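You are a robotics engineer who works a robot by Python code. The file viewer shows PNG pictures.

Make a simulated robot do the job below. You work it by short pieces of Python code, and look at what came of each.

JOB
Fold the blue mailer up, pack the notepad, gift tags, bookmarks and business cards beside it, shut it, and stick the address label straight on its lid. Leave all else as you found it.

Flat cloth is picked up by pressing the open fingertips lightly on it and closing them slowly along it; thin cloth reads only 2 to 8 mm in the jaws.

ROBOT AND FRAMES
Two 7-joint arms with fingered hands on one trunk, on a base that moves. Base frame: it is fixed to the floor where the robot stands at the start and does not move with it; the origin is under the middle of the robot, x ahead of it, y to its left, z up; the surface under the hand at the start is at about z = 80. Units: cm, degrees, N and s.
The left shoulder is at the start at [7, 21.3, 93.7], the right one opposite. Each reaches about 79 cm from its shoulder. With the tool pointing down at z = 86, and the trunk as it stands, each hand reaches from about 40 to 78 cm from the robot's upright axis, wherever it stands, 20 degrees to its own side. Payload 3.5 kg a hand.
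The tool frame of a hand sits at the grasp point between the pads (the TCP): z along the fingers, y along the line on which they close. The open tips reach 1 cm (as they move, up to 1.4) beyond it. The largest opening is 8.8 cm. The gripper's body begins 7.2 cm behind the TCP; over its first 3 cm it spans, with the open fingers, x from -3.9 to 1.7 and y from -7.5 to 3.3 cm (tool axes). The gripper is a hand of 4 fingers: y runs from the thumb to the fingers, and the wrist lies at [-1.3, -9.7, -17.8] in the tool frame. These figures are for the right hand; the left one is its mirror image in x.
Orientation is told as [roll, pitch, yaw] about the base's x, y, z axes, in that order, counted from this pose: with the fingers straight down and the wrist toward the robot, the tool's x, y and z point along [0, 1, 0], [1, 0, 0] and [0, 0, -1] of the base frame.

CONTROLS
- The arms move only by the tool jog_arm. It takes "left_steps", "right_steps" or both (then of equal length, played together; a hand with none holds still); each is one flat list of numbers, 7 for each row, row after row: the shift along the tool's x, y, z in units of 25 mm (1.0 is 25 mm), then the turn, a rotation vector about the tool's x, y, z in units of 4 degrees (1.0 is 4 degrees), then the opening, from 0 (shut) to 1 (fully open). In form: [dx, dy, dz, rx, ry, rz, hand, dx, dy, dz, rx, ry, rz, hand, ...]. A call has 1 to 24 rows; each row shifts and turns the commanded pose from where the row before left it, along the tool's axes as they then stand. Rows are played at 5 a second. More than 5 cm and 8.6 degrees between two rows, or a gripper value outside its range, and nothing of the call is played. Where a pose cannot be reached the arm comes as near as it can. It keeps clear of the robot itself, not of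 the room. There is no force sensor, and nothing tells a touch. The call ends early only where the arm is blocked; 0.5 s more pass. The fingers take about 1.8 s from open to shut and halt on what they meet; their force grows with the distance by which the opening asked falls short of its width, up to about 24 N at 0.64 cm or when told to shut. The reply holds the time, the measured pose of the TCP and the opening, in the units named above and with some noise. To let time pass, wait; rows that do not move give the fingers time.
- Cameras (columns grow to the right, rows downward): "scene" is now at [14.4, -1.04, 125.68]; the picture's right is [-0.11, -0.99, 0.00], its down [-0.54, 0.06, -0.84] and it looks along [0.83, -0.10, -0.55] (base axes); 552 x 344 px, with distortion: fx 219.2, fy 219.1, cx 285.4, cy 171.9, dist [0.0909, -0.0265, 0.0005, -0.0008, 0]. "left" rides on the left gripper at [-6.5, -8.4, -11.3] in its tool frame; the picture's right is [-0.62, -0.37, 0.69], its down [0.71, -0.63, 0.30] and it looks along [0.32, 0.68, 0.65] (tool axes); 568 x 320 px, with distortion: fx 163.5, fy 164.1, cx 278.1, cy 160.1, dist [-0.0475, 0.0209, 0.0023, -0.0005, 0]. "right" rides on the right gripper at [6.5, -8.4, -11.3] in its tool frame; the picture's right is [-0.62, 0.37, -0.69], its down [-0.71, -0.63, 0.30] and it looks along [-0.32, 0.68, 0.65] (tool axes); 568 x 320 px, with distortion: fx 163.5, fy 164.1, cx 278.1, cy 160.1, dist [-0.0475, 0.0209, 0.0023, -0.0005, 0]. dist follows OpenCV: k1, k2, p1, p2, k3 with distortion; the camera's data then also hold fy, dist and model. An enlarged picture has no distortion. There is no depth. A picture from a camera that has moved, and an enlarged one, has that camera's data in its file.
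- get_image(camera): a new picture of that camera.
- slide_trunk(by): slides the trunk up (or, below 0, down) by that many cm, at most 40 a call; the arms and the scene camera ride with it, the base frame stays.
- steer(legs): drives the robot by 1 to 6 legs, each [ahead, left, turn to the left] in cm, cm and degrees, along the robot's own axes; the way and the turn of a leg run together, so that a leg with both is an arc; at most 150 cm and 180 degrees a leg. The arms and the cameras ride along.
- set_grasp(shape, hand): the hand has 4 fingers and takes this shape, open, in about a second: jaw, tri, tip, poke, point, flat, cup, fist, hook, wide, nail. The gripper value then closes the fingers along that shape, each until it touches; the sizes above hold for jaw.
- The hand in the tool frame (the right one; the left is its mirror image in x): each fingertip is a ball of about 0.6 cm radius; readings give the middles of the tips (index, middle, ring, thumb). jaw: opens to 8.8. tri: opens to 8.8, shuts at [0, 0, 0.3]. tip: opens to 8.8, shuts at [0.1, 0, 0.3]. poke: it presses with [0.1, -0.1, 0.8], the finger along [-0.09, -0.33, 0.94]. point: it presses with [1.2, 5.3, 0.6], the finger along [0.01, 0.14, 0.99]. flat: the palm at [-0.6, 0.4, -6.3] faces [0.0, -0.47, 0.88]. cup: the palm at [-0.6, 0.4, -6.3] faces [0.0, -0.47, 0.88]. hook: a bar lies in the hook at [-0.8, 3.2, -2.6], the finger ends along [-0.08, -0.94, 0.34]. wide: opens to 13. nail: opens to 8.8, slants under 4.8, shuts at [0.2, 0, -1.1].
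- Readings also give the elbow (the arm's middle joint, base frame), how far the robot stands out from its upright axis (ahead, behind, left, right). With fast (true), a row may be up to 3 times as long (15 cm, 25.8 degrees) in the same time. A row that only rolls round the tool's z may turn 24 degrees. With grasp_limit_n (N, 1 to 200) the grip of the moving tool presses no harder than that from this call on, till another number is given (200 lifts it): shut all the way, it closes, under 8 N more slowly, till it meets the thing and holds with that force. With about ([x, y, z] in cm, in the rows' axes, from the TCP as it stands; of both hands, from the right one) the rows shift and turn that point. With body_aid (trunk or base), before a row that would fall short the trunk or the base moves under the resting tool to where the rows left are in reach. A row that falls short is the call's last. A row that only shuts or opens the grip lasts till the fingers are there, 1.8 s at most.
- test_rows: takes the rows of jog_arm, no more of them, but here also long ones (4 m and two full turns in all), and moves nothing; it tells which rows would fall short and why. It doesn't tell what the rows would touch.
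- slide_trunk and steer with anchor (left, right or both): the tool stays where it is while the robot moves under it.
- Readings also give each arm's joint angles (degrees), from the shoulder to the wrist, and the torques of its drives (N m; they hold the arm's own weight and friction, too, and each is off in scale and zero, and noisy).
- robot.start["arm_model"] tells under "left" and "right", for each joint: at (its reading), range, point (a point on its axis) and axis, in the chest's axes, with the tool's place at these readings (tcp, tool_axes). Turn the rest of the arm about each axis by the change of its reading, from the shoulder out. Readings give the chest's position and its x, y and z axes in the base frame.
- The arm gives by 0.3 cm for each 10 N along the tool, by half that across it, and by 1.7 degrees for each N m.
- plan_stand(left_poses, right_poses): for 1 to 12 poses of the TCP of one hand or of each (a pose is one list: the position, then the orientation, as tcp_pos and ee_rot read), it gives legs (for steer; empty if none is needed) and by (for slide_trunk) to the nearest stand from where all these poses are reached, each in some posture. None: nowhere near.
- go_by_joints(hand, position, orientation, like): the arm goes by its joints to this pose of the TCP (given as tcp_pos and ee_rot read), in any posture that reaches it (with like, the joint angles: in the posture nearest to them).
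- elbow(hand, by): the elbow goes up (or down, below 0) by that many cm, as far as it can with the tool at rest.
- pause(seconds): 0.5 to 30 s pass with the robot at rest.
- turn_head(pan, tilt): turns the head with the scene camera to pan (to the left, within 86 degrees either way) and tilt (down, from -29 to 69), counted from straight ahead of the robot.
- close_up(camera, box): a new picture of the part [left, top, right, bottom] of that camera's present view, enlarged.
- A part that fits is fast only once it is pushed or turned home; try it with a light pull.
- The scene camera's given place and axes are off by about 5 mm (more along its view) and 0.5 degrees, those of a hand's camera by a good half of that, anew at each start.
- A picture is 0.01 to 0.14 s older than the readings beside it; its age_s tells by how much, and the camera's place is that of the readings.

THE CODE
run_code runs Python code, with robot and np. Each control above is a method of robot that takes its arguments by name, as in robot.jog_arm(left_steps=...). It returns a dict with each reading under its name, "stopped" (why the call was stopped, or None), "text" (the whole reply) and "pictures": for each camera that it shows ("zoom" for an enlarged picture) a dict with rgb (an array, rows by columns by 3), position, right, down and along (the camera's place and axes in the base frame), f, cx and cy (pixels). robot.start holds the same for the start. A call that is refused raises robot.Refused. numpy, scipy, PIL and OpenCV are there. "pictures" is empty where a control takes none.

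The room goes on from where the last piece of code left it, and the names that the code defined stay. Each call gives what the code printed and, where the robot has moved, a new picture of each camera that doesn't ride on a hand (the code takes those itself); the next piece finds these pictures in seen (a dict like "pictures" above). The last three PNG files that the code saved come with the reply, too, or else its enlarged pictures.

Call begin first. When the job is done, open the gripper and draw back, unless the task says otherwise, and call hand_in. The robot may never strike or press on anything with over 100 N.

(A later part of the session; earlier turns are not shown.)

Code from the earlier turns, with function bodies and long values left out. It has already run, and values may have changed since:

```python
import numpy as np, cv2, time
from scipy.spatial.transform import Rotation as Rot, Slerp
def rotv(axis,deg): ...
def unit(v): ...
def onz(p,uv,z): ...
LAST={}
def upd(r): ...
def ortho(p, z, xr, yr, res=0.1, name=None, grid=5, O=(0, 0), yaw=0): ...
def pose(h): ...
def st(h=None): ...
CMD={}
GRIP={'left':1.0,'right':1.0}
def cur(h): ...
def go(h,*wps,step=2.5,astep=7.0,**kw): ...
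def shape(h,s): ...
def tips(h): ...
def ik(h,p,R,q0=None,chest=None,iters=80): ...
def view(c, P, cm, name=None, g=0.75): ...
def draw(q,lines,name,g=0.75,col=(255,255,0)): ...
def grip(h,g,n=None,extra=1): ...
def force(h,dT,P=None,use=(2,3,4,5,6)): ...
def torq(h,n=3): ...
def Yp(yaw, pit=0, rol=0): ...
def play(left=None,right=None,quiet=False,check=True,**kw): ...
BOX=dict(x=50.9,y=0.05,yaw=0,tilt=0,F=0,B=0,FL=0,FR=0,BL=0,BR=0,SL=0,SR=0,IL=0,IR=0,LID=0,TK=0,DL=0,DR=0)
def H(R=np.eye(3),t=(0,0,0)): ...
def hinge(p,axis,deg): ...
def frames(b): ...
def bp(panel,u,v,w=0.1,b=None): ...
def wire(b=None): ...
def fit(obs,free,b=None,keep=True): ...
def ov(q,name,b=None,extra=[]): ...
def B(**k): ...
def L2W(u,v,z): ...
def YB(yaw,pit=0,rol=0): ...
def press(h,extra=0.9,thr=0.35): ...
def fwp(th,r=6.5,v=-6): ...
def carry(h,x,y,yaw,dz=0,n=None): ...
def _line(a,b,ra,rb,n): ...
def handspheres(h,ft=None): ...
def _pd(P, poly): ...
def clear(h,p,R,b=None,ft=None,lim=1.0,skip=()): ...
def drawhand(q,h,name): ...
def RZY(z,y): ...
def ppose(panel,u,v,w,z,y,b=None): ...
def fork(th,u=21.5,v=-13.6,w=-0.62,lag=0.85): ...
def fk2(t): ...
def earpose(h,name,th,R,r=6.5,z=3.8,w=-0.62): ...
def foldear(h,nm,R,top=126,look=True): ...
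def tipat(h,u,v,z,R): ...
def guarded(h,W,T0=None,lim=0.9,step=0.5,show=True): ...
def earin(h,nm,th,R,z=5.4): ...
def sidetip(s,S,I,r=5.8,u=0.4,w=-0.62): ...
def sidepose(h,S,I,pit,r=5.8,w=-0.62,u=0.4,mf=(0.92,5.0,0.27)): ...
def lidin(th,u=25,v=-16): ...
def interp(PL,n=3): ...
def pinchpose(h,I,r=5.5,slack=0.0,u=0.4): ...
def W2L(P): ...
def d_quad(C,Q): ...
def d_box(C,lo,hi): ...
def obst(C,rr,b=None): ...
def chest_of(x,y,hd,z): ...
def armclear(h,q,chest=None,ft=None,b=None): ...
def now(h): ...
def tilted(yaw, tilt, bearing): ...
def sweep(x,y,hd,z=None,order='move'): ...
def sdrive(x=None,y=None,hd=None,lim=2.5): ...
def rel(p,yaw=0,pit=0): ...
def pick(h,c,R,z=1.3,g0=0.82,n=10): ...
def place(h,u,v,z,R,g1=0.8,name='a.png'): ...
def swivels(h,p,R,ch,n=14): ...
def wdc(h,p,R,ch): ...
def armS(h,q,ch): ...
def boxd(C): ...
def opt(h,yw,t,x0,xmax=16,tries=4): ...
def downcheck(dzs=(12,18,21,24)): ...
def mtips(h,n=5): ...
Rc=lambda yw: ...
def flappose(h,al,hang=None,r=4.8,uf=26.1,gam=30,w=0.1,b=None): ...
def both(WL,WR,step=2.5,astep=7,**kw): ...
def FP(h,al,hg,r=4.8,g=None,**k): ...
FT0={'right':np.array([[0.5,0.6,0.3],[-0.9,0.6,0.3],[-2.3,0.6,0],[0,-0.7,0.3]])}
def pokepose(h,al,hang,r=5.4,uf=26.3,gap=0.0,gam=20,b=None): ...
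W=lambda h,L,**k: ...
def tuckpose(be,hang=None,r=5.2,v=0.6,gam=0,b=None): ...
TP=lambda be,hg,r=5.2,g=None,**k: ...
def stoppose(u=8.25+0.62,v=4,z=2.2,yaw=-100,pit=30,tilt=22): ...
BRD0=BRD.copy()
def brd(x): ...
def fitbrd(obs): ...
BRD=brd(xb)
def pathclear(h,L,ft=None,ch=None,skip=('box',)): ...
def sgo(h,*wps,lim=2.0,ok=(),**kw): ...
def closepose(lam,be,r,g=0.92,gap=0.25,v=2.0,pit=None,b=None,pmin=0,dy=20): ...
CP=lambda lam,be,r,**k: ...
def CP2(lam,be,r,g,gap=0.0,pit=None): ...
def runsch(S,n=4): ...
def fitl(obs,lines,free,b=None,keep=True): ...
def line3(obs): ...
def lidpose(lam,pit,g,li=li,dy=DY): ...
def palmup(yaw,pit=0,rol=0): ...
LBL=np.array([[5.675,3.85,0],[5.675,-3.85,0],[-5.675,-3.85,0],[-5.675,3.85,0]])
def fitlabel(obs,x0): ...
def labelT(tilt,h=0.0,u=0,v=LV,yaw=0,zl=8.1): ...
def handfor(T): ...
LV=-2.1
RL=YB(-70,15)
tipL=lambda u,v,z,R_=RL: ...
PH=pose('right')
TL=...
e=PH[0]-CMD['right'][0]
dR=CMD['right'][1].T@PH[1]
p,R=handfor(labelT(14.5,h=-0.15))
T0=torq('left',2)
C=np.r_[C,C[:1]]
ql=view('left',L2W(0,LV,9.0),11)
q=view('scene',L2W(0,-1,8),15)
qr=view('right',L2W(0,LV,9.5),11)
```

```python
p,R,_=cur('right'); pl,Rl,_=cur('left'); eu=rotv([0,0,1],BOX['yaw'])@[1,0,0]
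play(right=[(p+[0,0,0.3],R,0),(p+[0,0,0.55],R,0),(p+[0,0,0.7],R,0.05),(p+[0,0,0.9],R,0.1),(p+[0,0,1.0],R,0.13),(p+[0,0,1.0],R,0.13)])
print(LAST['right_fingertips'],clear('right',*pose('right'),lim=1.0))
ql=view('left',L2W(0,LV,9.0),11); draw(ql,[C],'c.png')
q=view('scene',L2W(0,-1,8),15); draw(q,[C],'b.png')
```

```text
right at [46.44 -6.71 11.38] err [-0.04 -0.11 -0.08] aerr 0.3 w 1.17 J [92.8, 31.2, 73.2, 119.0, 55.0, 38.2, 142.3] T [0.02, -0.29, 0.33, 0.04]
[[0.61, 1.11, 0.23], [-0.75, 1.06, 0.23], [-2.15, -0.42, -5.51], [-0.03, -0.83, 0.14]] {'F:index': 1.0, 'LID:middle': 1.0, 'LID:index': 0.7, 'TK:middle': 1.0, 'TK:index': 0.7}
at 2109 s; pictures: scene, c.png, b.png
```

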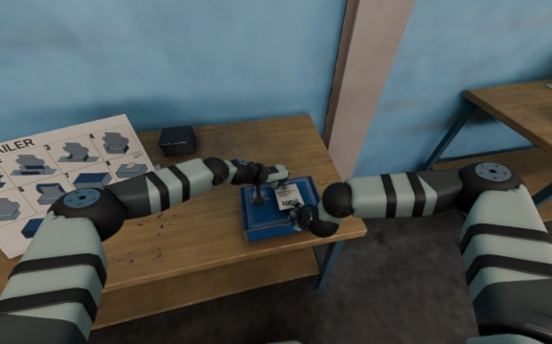

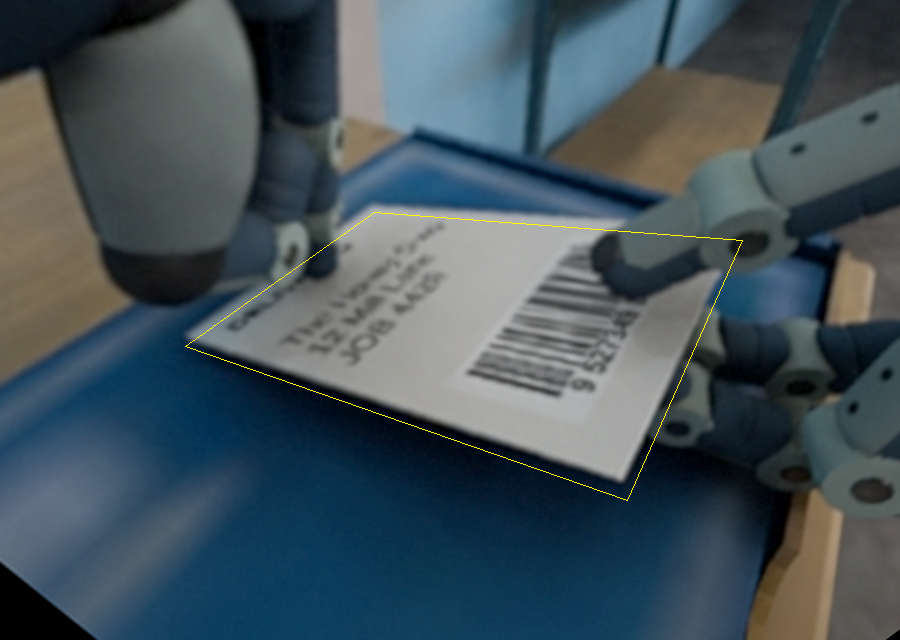

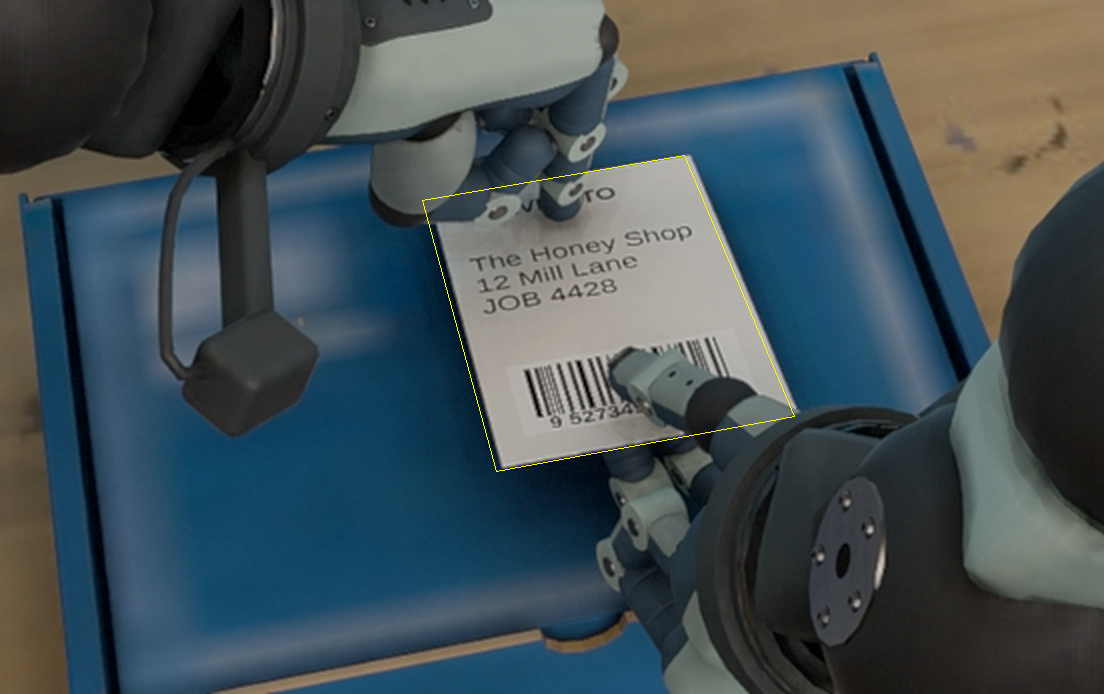

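```python
p,R,g=cur('right'); pl,Rl,gl=cur('left')
ds=[0.3,0.6,0.9,1.2,1.5,1.8,2.1,2.5,3.0,3.6,4.4,5.2]; dl=[0.02,0.05,0.08,0.12,0.18,0.25,0.33,0.42,0.48,0.5,0.5,0.5]
play(right=[(p-eu*d+[0,0,-min(d,1.2)*0.15+max(d-2.5,0)*0.3],R,g) for d in ds],left=[(pl-[0,0,d],Rl,gl) for d in dl])
print(force('left',torq('left',2)-T0,P=pose('left')[0]).round(1),W2L(tips('left')[0]).round(2))
C=np.array([(labelT(0)@np.r_[c,1])[:3] for c in LBL]); C=np.r_[C,C[:1]]
ql=view('left',L2W(0,LV,8.1),11); draw(ql,[C],'c.png')
q=view('scene',L2W(0,-1,8),15); draw(q,[C],'b.png')
qr=view('right',L2W(0,LV,8.1),11); draw(qr,[C],'a.png')
```

```text
left at [55.01 -5.88  8.93] err [ 0.07 -0.09  0.11] aerr 0.3 w 0.0 J [86.5, 20.4, 73.0, 74.3, 19.3, -6.7, -93.5] T [-0.77, -0.12, 0.08, -0.03]
right at [41.16 -6.86 12.13] err [-0.12 -0.14  0.04] aerr 0.3 w 1.02 J [95.3, 31.1, 71.6, 131.2, 62.8, 43.0, 156.4] T [-0.16, -0.1, 0.23, 0.04]
[ 0.3 -0.6  5. ] [ 4.27 -2.28  8.69]
at 2113 s; pictures: scene, c.png, b.png, a.png
```

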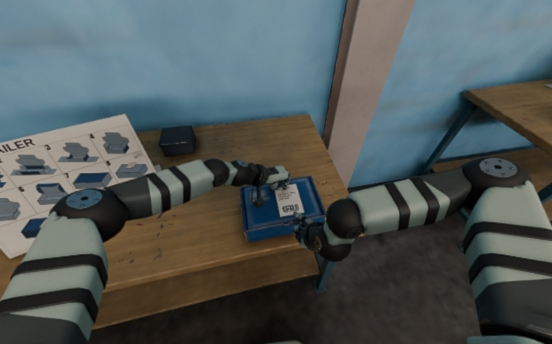

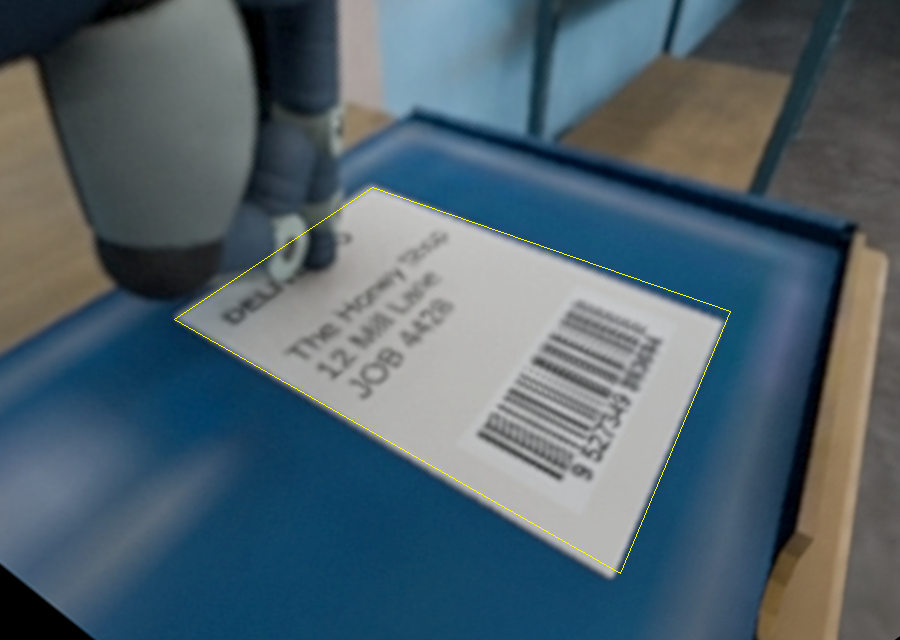

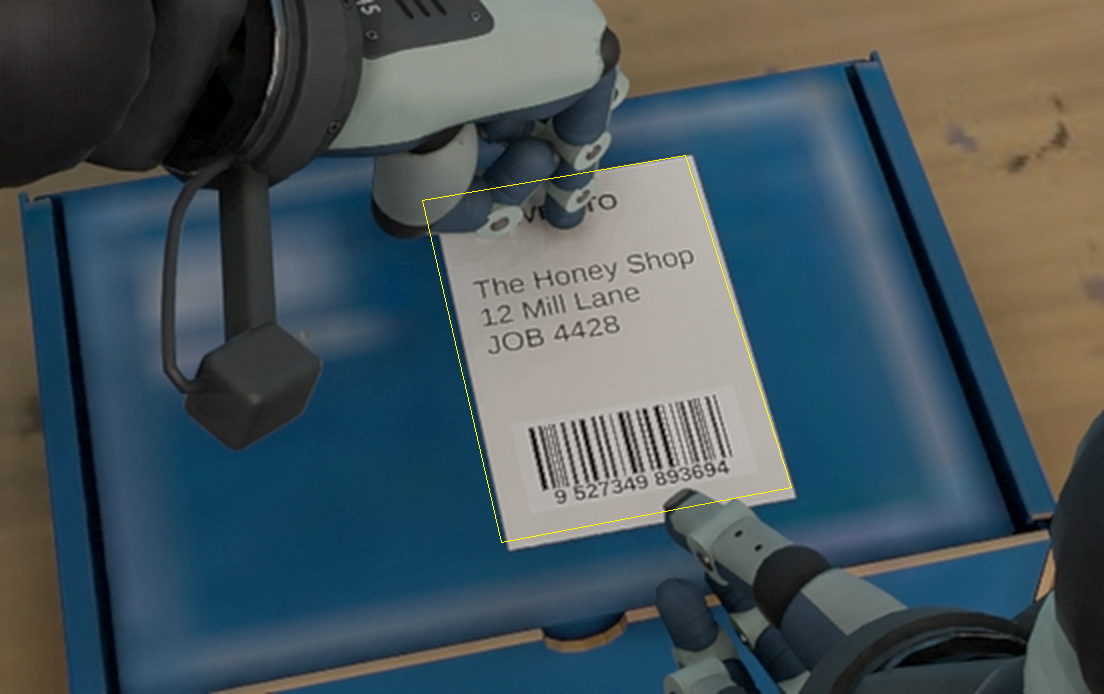

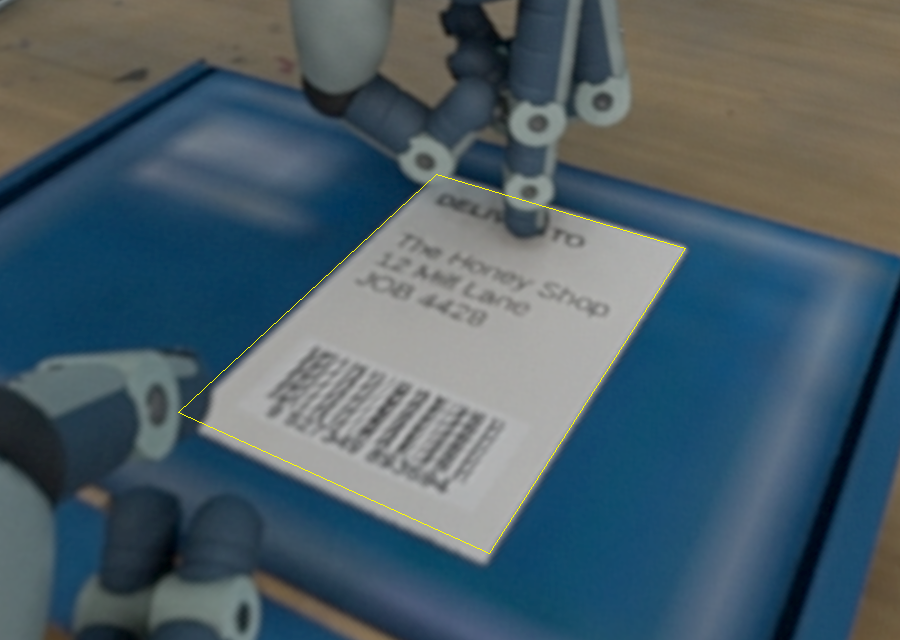

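```python
p,R,g=cur('right')
go('right',(p+[-1,-8,5],R,0.3),(p+[0,-18,8],R,0.3),quiet=True)
def dab(u,v,target=7.0,z0=None,R_=RL):
    z=(8.72+0.014*(u-4)) if z0 is None else z0
    go('left',(tipL(u,v,z+0.75,R_),R_,None),step=1.5,quiet=True)
    T0=np.array(LAST['left_joint torques']); zz=z-0.12; out=None
    for k in range(5):
        p=tipL(u,v,zz,R_); play(left=[(p,R_,GRIP['left'])]*(2 if k==0 else 1),quiet=True,check=False)
        F=force('left',np.array(LAST['left_joint torques'])-T0,P=pose('left')[0]); out=(round(float(F[2]),1),W2L(tips('left')[0]).round(2))
        if F[2]>target-1: break
        zz-=min(0.2,max(0.08,(target-F[2])*0.04))
    go('left',(tipL(u,v,z+0.75,R_),R_,None),step=1.0,quiet=True); print((u,round(v,1)),'cmd %.2f'%zz,out)
pl,Rl,gl=cur('left')
play(left=[(pl-[0,0,0.12],Rl,gl)]*4,quiet=True); go('left',(pl+[0,0,0.9],Rl,gl),quiet=True)
for u,v in [(0,0),(-4.3,0),(-2.2,0),(2.2,0)]: dab(u,LV+v)
q=view('scene',L2W(0,-1,8),15); draw(q,[C],'b.png')
```

```text
(0, -2.1) cmd 8.37 (8.1, array([ 0.02, -2.01,  8.61]))
(-4.3, -2.1) cmd 7.91 (6.0, array([-4.29, -2.11,  8.28]))
(-2.2, -2.1) cmd 7.96 (5.1, array([-2.27, -1.66,  8.59]))
(2.2, -2.1) cmd 7.96 (7.6, array([ 2.37, -2.09,  8.47]))
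at 2138 s; pictures: scene, b.png
```

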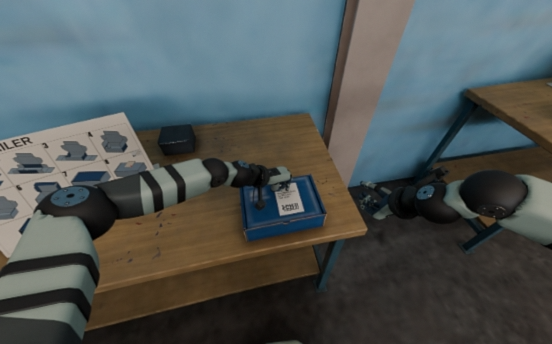

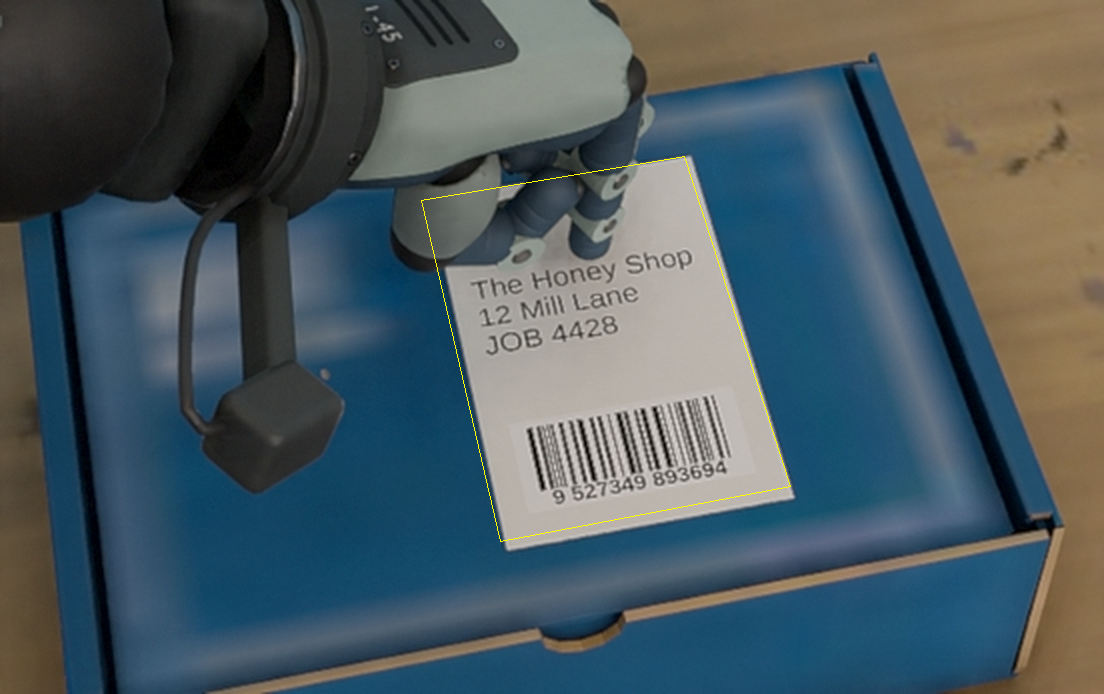

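```python
def dab2(u,v,R_=RL):
    z=8.72+0.014*(u-4); g=GRIP['left']
    go('left',(tipL0(u,v,z+0.75),R_,None),step=1.5,quiet=True)
    T0=np.array(LAST['left_joint torques'])
    play(left=[(tipL0(u,v,z+d),R_,g) for d in (0.2,-0.15,-0.45,-0.45,-0.45)],quiet=True,check=False)
    F=force('left',np.array(LAST['left_joint torques'])-T0,P=pose('left')[0]); print((u,round(v,1)),round(float(F[2]),1),W2L(tips('left')[0]).round(2))
    go('left',(tipL0(u,v,z+0.75),R_,None),step=0.7,quiet=True)
ft_=np.array(LAST['left_fingertips'][0]); print(ft_)
tipL0=lambda u,v,z: L2W(u,v,z)-RL@ft_
for u in (4.6,2.3,0,-2.3,-4.6): dab2(u,LV-2.8)
for u in (-4.6,-2.3,0,2.3,4.6): dab2(u,LV+2.8)
go('left',(tipL0(2,LV+9,14),RL,None),quiet=True)
q=view('scene',L2W(0,-1,8),15); draw(q,[C],'b.png')
```

```text
[-0.18  0.11  0.28]
(4.6, -4.9) 2.8 [ 4.64 -4.86  8.63]
(2.3, -4.9) 6.7 [ 2.24 -4.93  8.57]
(0, -4.9) 6.1 [ 0.05 -5.07  8.57]
(-2.3, -4.9) 1.5 [-2.21 -5.04  8.46]
(-4.6, -4.9) 2.7 [-4.43 -5.02  8.42]
(-4.6, 0.7) 6.4 [-4.62  0.75  8.4 ]
(-2.3, 0.7) 4.5 [-2.1   0.73  8.5 ]
(0, 0.7) 2.2 [0.11 0.65 8.51]
(2.3, 0.7) 4.4 [2.28 0.67 8.65]
(4.6, 0.7) 3.2 [4.83 0.5  8.79]
at 2169 s; pictures: scene, b.png
```

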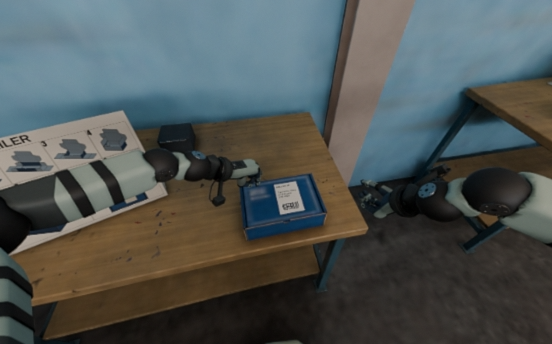

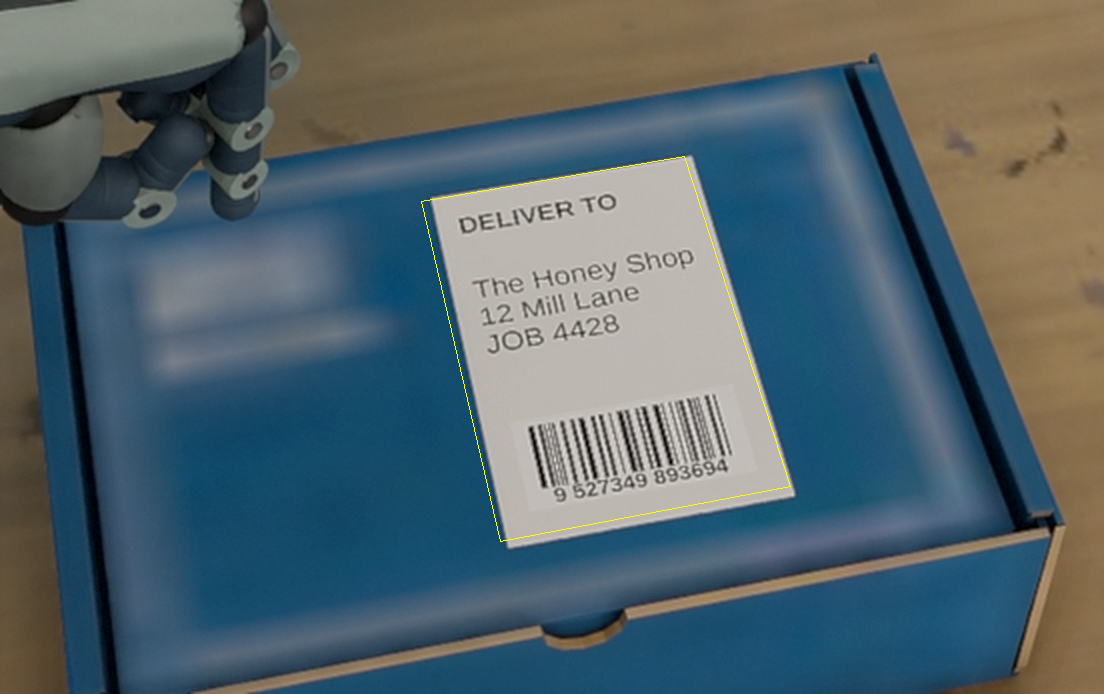

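```python
go('left',(cur('left')[0]+[0,0,3],None,None),quiet=True)
shape('left','jaw'); grip('left',0.0,n=24,extra=3)
RJ=YB(-75,0)
def firm(u,v,target=10.0):
    off=RJ@np.array([0.4,0,0]); z=9.02+0.014*(u-4); P=lambda zz:L2W(u,v,zz)-off
    go('left',(P(z+0.8),RJ,0),step=1.5,quiet=True)
    T0=torq('left',2); zz=z-0.2
    for k in range(5):
        play(left=[(P(zz+0.15),RJ,0),(P(zz),RJ,0)],quiet=True,check=False)
        F=force('left',torq('left',1)-T0,P=pose('left')[0]); d=pose('left')[0][2]-zz
        if F[2]>target-1 or d>0.45: break
        zz-=0.15
    print((u,round(v,1)),'cmd %.2f give %.2f'%(zz,d),F.round(1))
    go('left',(P(z+0.8),RJ,0),step=0.6,quiet=True)
go('left',(L2W(0,LV,12),RJ,0),quiet=True)
for u,v in [(0,0),(4,2),(4,-2),(0,-2),(-4,-2),(-4,2),(0,2),(-2,0),(2,0)]: firm(u,LV+v)
go('left',(L2W(2,LV+10,15),RJ,0),quiet=True)
q=view('scene',L2W(0,-1,8),15); draw(q,[C],'b.png')
```

```text
left w 1.31
(0, -2.1) cmd 8.46 give 0.49 [-1.9 -0.6  6.4]
(4, -0.1) cmd 8.37 give 0.53 [ 0.1 -1.5  9.2]
(4, -4.1) cmd 8.37 give 0.49 [-0.9  1.   9.6]
(0, -4.1) cmd 8.31 give 0.53 [-1.9  2.1  9. ]
(-4, -4.1) cmd 8.26 give 0.41 [-1.5 -0.3 10.7]
(-4, -0.1) cmd 8.26 give 0.48 [-0.   2.3 12.8]
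(0, -0.1) cmd 8.31 give 0.45 [-1.7  0.9 11.1]
(-2, -2.1) cmd 8.44 give 0.41 [0.2 2.1 9.4]
(2, -2.1) cmd 8.34 give 0.52 [-2.8  0.9 11.7]
at 2246 s; pictures: scene, b.png
```

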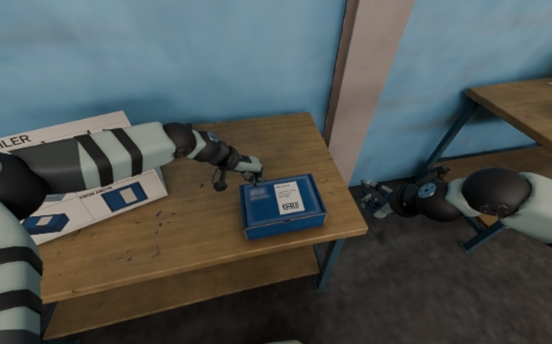

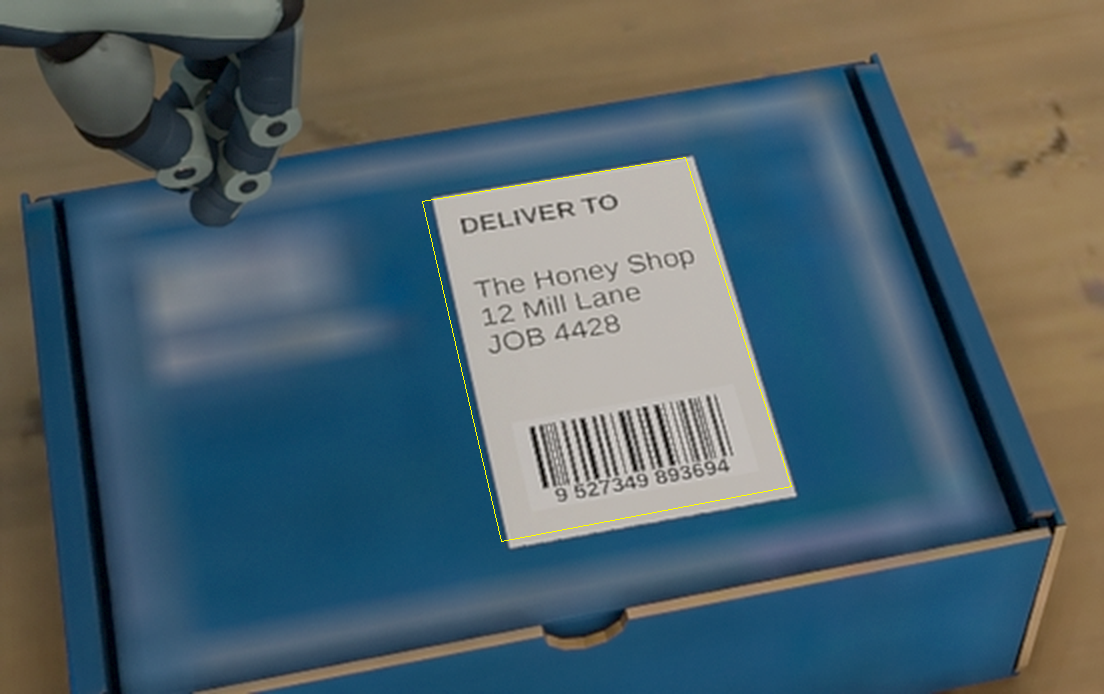

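```python
qa=q
off=RJ@np.array([0.4,0,0])
go('left',(L2W(-1,LV,12)-off,RJ,0),(L2W(-1,LV,9.6)-off,RJ,0),step=1.5,quiet=True)
T0=torq('left',2)
go('left',(L2W(-1,LV,8.62)-off,RJ,0),step=0.3,quiet=True)
print(force('left',torq('left',1)-T0,P=pose('left')[0]).round(1))
go('left',(L2W(0.2,LV,8.63)-off,RJ,0),step=0.2)
print(force('left',torq('left',1)-T0,P=pose('left')[0]).round(1))
go('left',(L2W(0.2,LV,10)-off,RJ,0),step=0.6,quiet=True)
go('left',(L2W(2,LV+12,16),RJ,0),quiet=True)
q=view('scene',L2W(0,-1,8),15); draw(q,[C],'b.png')
```

```text
[ 0.5 -2.1  3.9]
left at [50.51 -6.71  8.88] err [-0.01 -0.5   0.25] aerr 0.3 w 0.0 J [100.9, 10.8, 59.3, 77.4, 25.8, -12.7, -79.7] T [-3.11, -0.21, 0.47, -0.15]
[-2.8 -0.1  5.8]
at 2256 s; pictures: scene, b.png
```

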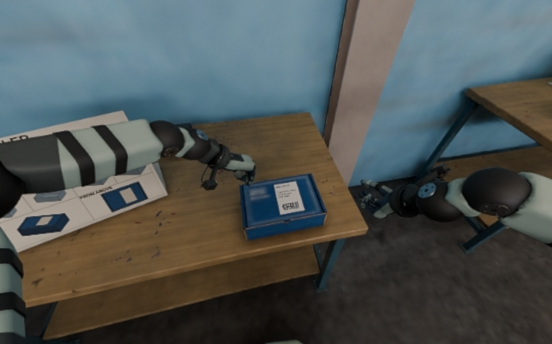

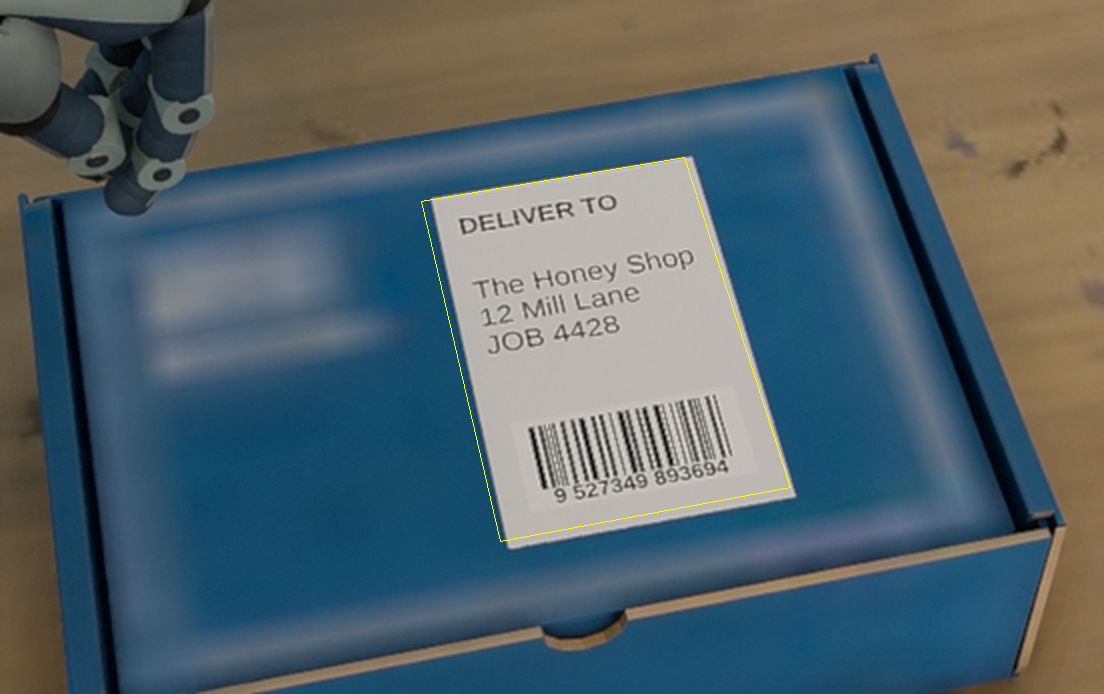

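```python
for dv in (0,-2.4,2.4):
    P=lambda u,dz=0: L2W(u,LV+dv,8.55+0.025*u+dz)-off
    go('left',(P(-4.6,3),RJ,0),(P(-4.6,0.8),RJ,0),step=1.8,quiet=True)
    go('left',(P(-4.6),RJ,0),step=0.3,quiet=True)
    go('left',(P(4.6),RJ,0),step=0.5,quiet=True); print(dv,(pose('left')[0]-CMD['left'][0]).round(2))
    go('left',(P(4.6,1.5),RJ,0),step=0.6,quiet=True)
go('left',(L2W(0,LV+16,18),YB(-60,0),0),quiet=True)
q=view('scene',L2W(0,-1,6),18,'b.png')
ql=view('left',L2W(0,0,8),16,'c.png')
I=ortho(q,8.0,(-11,11),(-15,15),0.03,'a.png',0,O=(BOX['x'],BOX['y']),yaw=BOX['yaw'])
```

```text
0 [-0.09 -0.44  0.15]
-2.4 [ 0.15 -0.5   0.32]
2.4 [ 0.29 -0.52  0.21]
at 2284 s; pictures: scene, b.png, c.png, a.png
```

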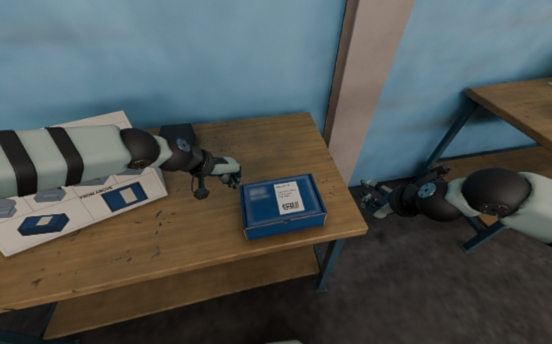

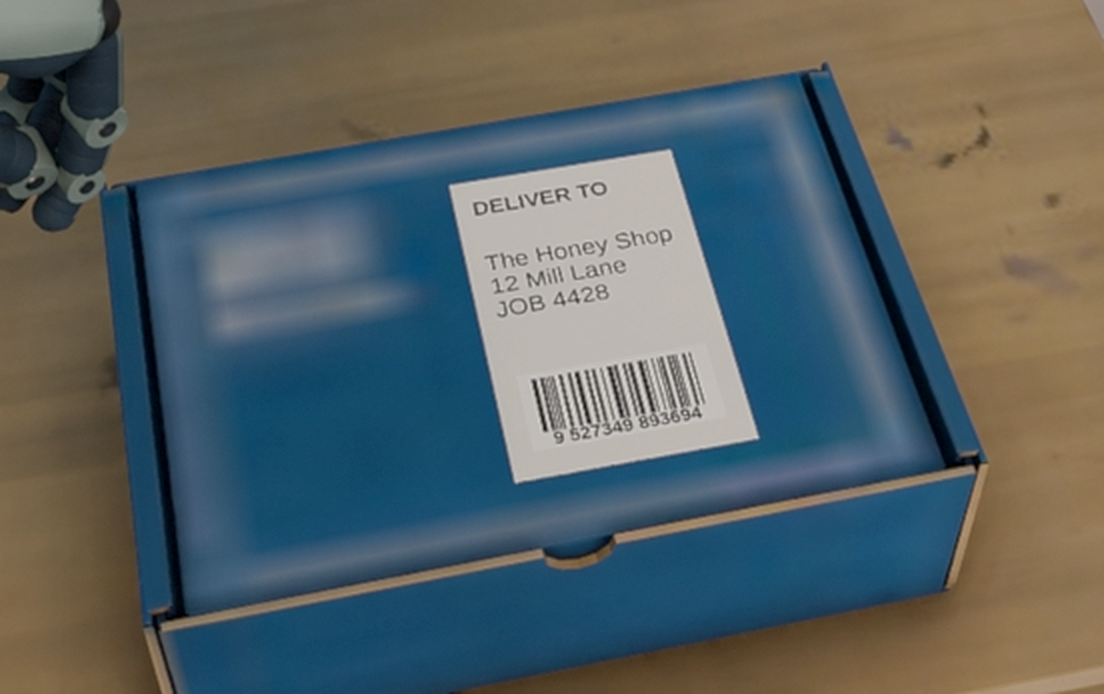

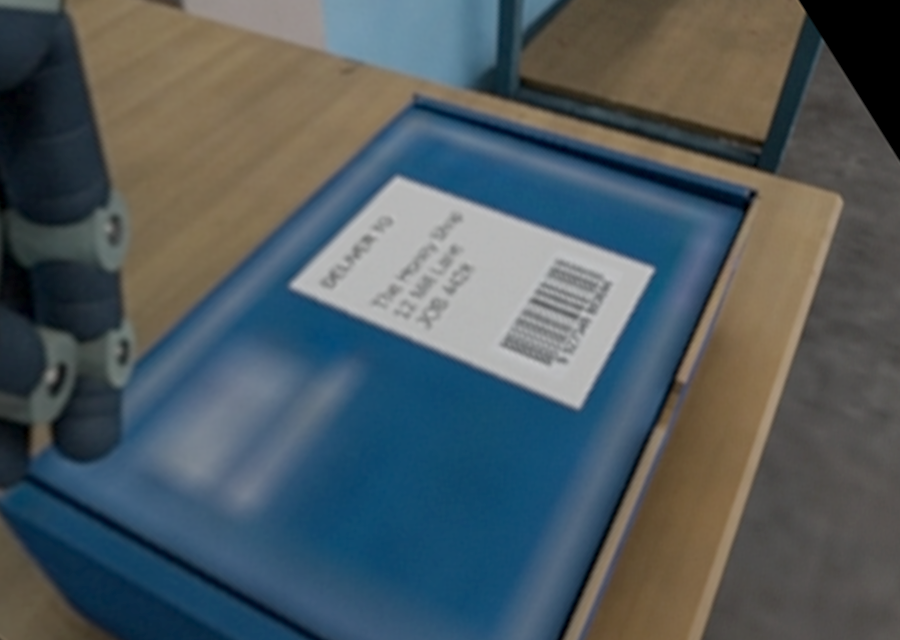

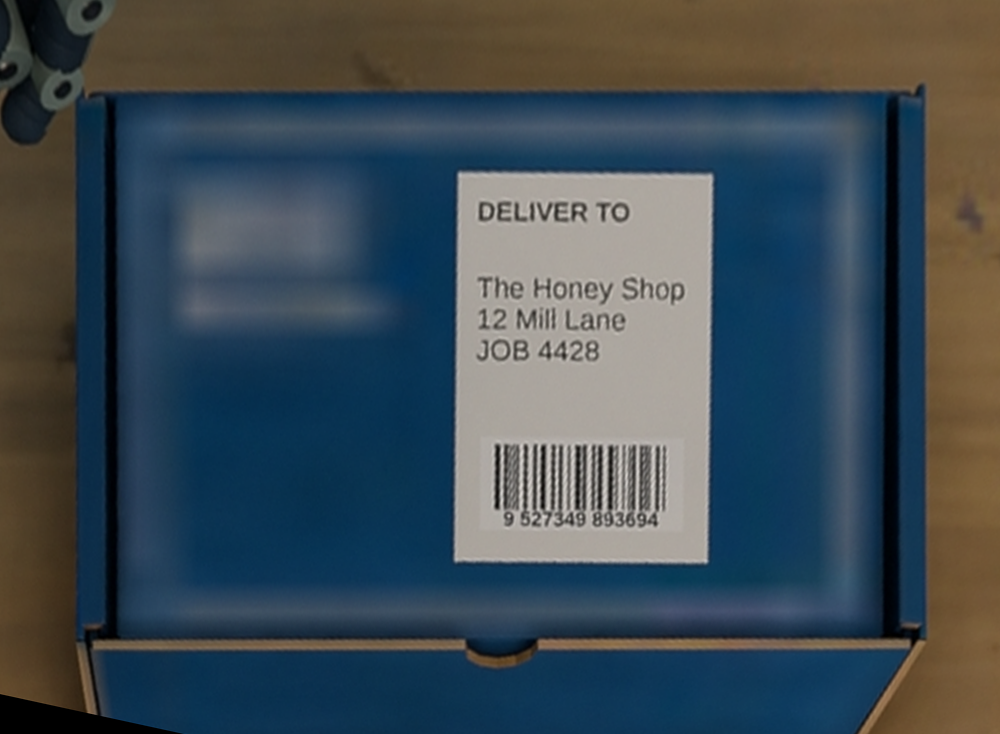

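```python
sgo('left',((42,22,20),Yp(-40),0.3),((33,38,21),Yp(-35),0.3))
sdrive(x=-8,y=24); sdrive(hd=15)
upd(robot.turn_head(pan=5,tilt=35)); st()
qz=view('scene',(68,57,12),36,None); draw(qz,[np.r_[BRD,BRD[:1]],np.r_[BRD0,BRD0[:1]]],'b.png')
```

```text
path {}
left at [33.15 37.59 20.74] err [ 0.15 -0.41 -0.26] aerr 0.2 w 2.87 J [134.3, 108.0, 78.7, 133.3, 84.1, -11.7, -87.4] T [-1.17, -0.95, 0.01, 0.05]
sweep {}
base [-8.   23.91 -6.5 ] None
sweep {}
base [-7.58 24.15 14.6 ] None
left [14.75 68.2  20.75] [  0.1  -0.1 -13.7] jaw w 2.87 J [134.3, 108.0, 78.6, 133.2, 84.0, -11.7, -87.4] elb [-18.  73.  32.]
right [44.68 13.16 19.95] [   7.8   74.2 -131.9] tri w 2.53 J [109.5, 74.6, 76.0, 133.5, 58.9, 14.6, 119.5] elb [ 21. -19.  40.]
t 2295.8 base [-7.58 24.15 14.6 ] chest [-7.5 24.2 37.1] stopped None
at 2296 s; pictures: scene, b.png
```

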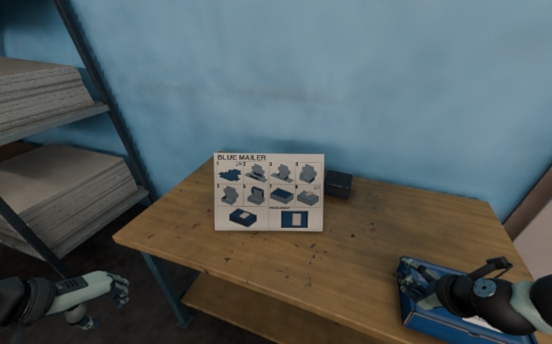

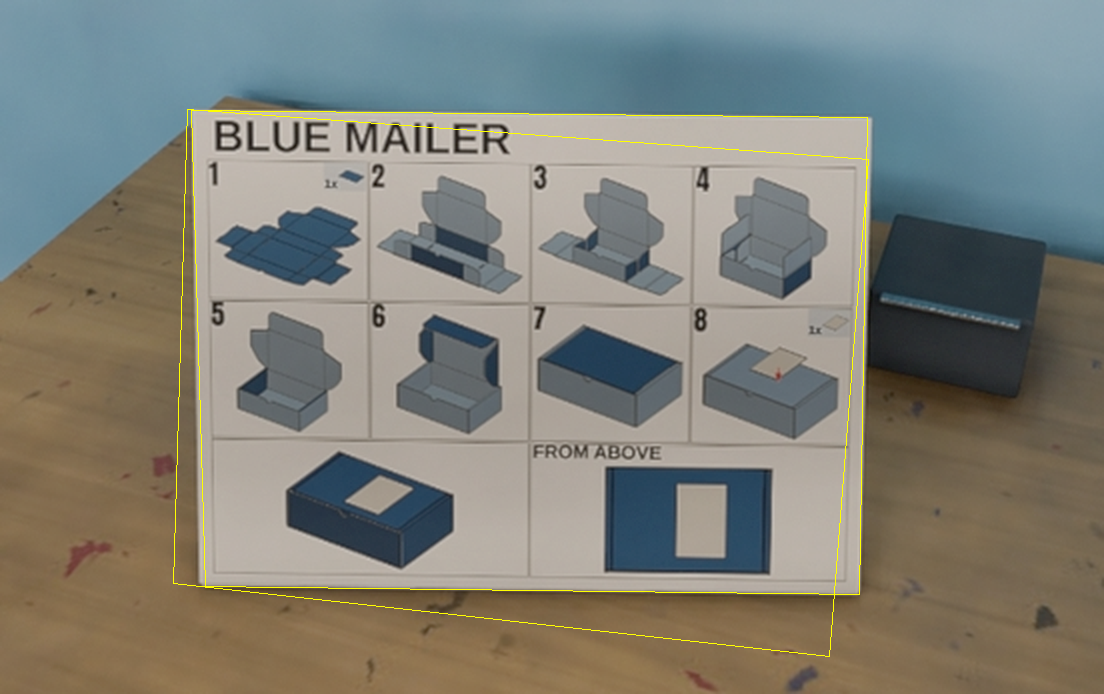

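```python
xb=fitbrd([(qz,0,(860,594)),(qz,1,(199,585)),(qz,2,(188,110)),(qz,3,(871,118))]); BRD=brd(xb)
def bpose(t,d=2.3,s=12,gam=25):
    Q=brd(np.array(xb)*(1-t)); a=unit(Q[1]-Q[0]); b=unit(Q[3]-Q[0]); n=np.cross(b,a); n*=np.sign(n[2])
    R=RZY(a*np.cos(np.radians(gam))-b*np.sin(np.radians(gam)),-n)
    return Q[0]+a*d+b*s-n*0.25-R@[0,0,0.3],R
print(bpose(0)[0],bpose(1)[0],bpose(0)[1].round(2))
for chh in ((8,20,25,36),(10,16,35,36)):
    ch=chest_of(*chh)
    for t,d in ((0,-5),(0,2.3),(1,2.3),(1,-5)):
        p,R=bpose(t,d); qq,e,_=ik('right',p,R,np.array([90,60,80,90,30,0,60.]),ch); print(chh,t,d,round(wdc('right',p,R,ch),1),qq.round(0),round(e,2),armclear('right',qq,ch,ft=FT0['right']))
```

```text
[ 2.85 -1.25  6.75] [-2.4  1.7  4.7  1.1  2.7  0.8 -4.8  0.7]
[70.59 38.98 10.42] [65.81 38.92 10.42] [[ 0.28  0.82 -0.5 ]
 [ 0.55  0.29  0.79]
 [ 0.79 -0.49 -0.37]]
(8, 20, 25, 36) 0 -5 53.7 [ 87.  40.  66.  60.  13. -34.  -0.] 0.0 ({}, {'board': 3.9})
(8, 20, 25, 36) 0 2.3 53.4 [ 86.  32.  67.  62.  13. -26.   4.] 0.01 ({}, {'board': -0.4})
(8, 20, 25, 36) 1 2.3 47.3 [87. 41. 69. 85. 14. -6.  8.] 0.0 ({}, {'board': 0.7})
(8, 20, 25, 36) 1 -5 46.5 [ 87.  51.  69.  87.  14. -12.   3.] 0.0 ({'box': 11.2}, {'board': 4.1})
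(10, 16, 35, 36) 0 -5 49.7 [ 87.  55.  67.  77.  13. -23.   0.] 0.0 ({}, {'board': 3.9})
(10, 16, 35, 36) 0 2.3 49.7 [ 87.  46.  68.  77.  13. -16.   5.] 0.0 ({}, {'board': -0.5})
(10, 16, 35, 36) 1 2.3 43.9 [86. 52. 70. 95. 13.  4. 10.] 0.0 ({}, {'board': 0.7})
(10, 16, 35, 36) 1 -5 42.6 [86. 64. 69. 99. 13. -3.  4.] 0.0 ({'box': 11.3}, {'board': 4.1})
at 2296 s; pictures: none, as the robot has not moved
```

```python
pb,Rb=bpose(0,-6)
Rrel=rotv([0,0,1],-20)@Rb
sgo('right',((48,6,22),Rrel,0.45)); st('right')
shape('right','jaw'); grip('right',0.45,extra=3)
sdrive(x=-7.5,y=8); sdrive(hd=35)
sdrive(x=10,y=8)
st()
```

```text
path {}
right at [48.02  5.98 22.12] err [ 0.02 -0.02  0.12] aerr 0.3 w 3.88 J [108.2, 85.5, 70.6, 100.2, 39.3, -27.5, -8.1] T [-0.19, -0.69, -0.11, 0.08]
right [48.02  5.98 22.12] [65.2 29.7 -0.6] tri w 3.88 J [108.2, 85.5, 70.6, 100.2, 39.3, -27.5, -8.1] elb [ 17. -22.  38.]
t 2299.1 base [-7.58 24.15 14.6 ] chest [-7.4 24.1 37.1] stopped None
right w 3.98
sweep {}
base [-7.7   7.34 14.7 ] None
sweep {}
base [-6.89  7.45 34.8 ] None
sweep {}
base [ 9.13  8.38 34.9 ] None
left [15.   57.15 20.71] [ 0.  -0.2  6.6] jaw w 2.87 J [134.3, 108.0, 78.6, 133.2, 84.0, -11.7, -87.4] elb [-17.  51.  32.]
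right [67.97 10.2  22.04] [65.1 29.7 19.7] jaw w 3.95 J [108.2, 85.4, 70.6, 100.1, 39.4, -27.6, -8.1] elb [ 48. -27.  37.]
t 2312.1 base [ 9.13  8.38 34.9 ] chest [ 9.4  8.1 37.1] stopped None
at 2312 s; pictures: scene
```

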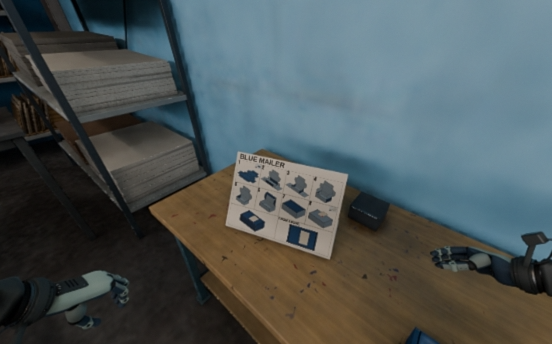

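```python
sdrive(x=10,y=16)
upd(robot.turn_head(pan=-12,tilt=42))
pb,Rb=bpose(0,-4)
sgo('right',(pb+[1.5,-5,4],Rb,0.45),(pb,Rb,0.45),step=2); now('right')
qr=view('right',bpose(0,0)[0],10); draw(qr,[np.r_[BRD,BRD[:1]]]+[[t] for t in tips('right')]+[[bpose(0)[0]]],'a.png')
q=view('scene',bpose(0,0)[0],16); draw(q,[np.r_[BRD,BRD[:1]]],'b.png')
```

```text
sweep {}
base [10.51 15.5  34.9 ] None
path {'hand:board': 3.7}
right at [72.77 32.9  10.47] err [ 0.11 -0.13  0.05] aerr 0.2 w 3.95 J [86.8, 54.0, 66.8, 77.4, 11.9, -21.0, 1.2] T [-1.31, -0.73, -0.14, 0.04]
right arm/hand clearance {} {'board': 3.7}
at 2320 s; pictures: scene, a.png, b.png
```

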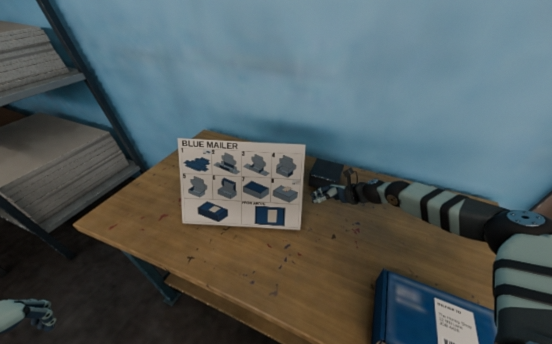

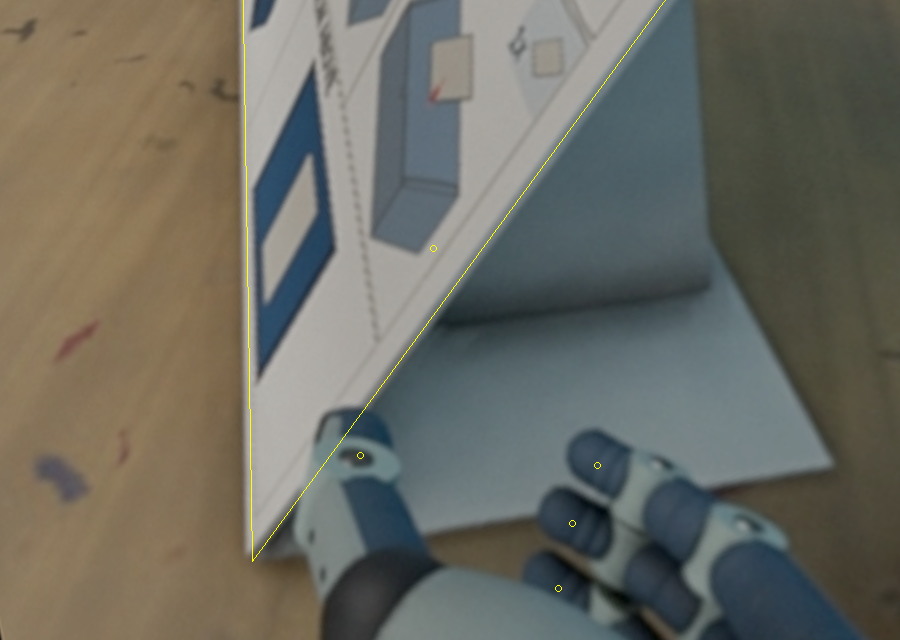

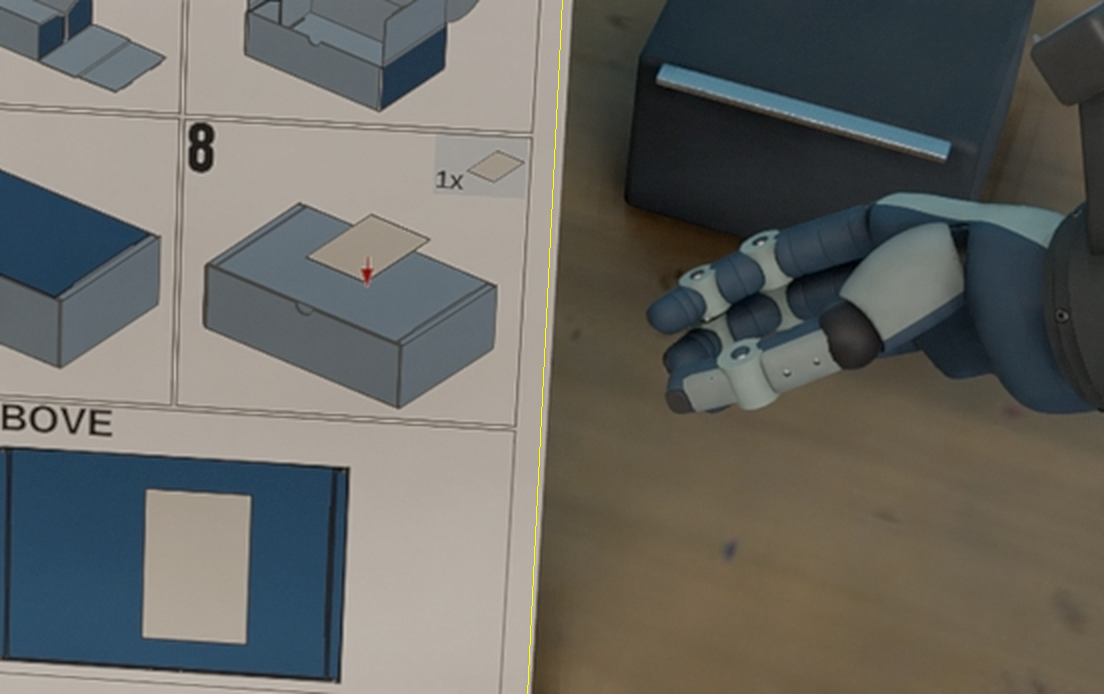

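```python
pb,Rb=bpose(0)
go('right',(pb,Rb,0.45),step=1.0,quiet=True)
play(right=[(pb,Rb,g) for g in (0.36,0.28,0.2,0.15,0.11,0.08,0.05,0.03,0.03)],grasp_limit_n=7)
T0=torq('right',2)
go('right',*[bpose(t)+(0.03,) for t in (0.15,0.3,0.5)],step=0.3,astep=1)
print(force('right',torq('right',1)-T0,P=pose('right')[0]).round(1))
qz=view('scene',(66,55,12),36,None); Bh=brd(np.array(xb)*0.5); draw(qz,[np.r_[Bh,Bh[:1]],np.r_[BRD0,BRD0[:1]]],'b.png')
```

```text
right at [70.62 38.97 10.49] err [ 0.03 -0.    0.07] aerr 0.2 w 0.65 J [85.8, 46.7, 69.2, 77.3, 12.9, -14.6, 4.6] T [-1.24, -0.66, 0.06, 0.01]
right at [68.23 38.9  10.56] err [ 0.01 -0.02  0.14] aerr 0.3 w 0.32 J [86.1, 49.9, 69.3, 87.3, 12.6, -4.5, 7.2] T [0.49, -0.58, -0.24, -0.01]
[ 0.8 -4.4  1.7]
at 2330 s; pictures: scene, b.png
```

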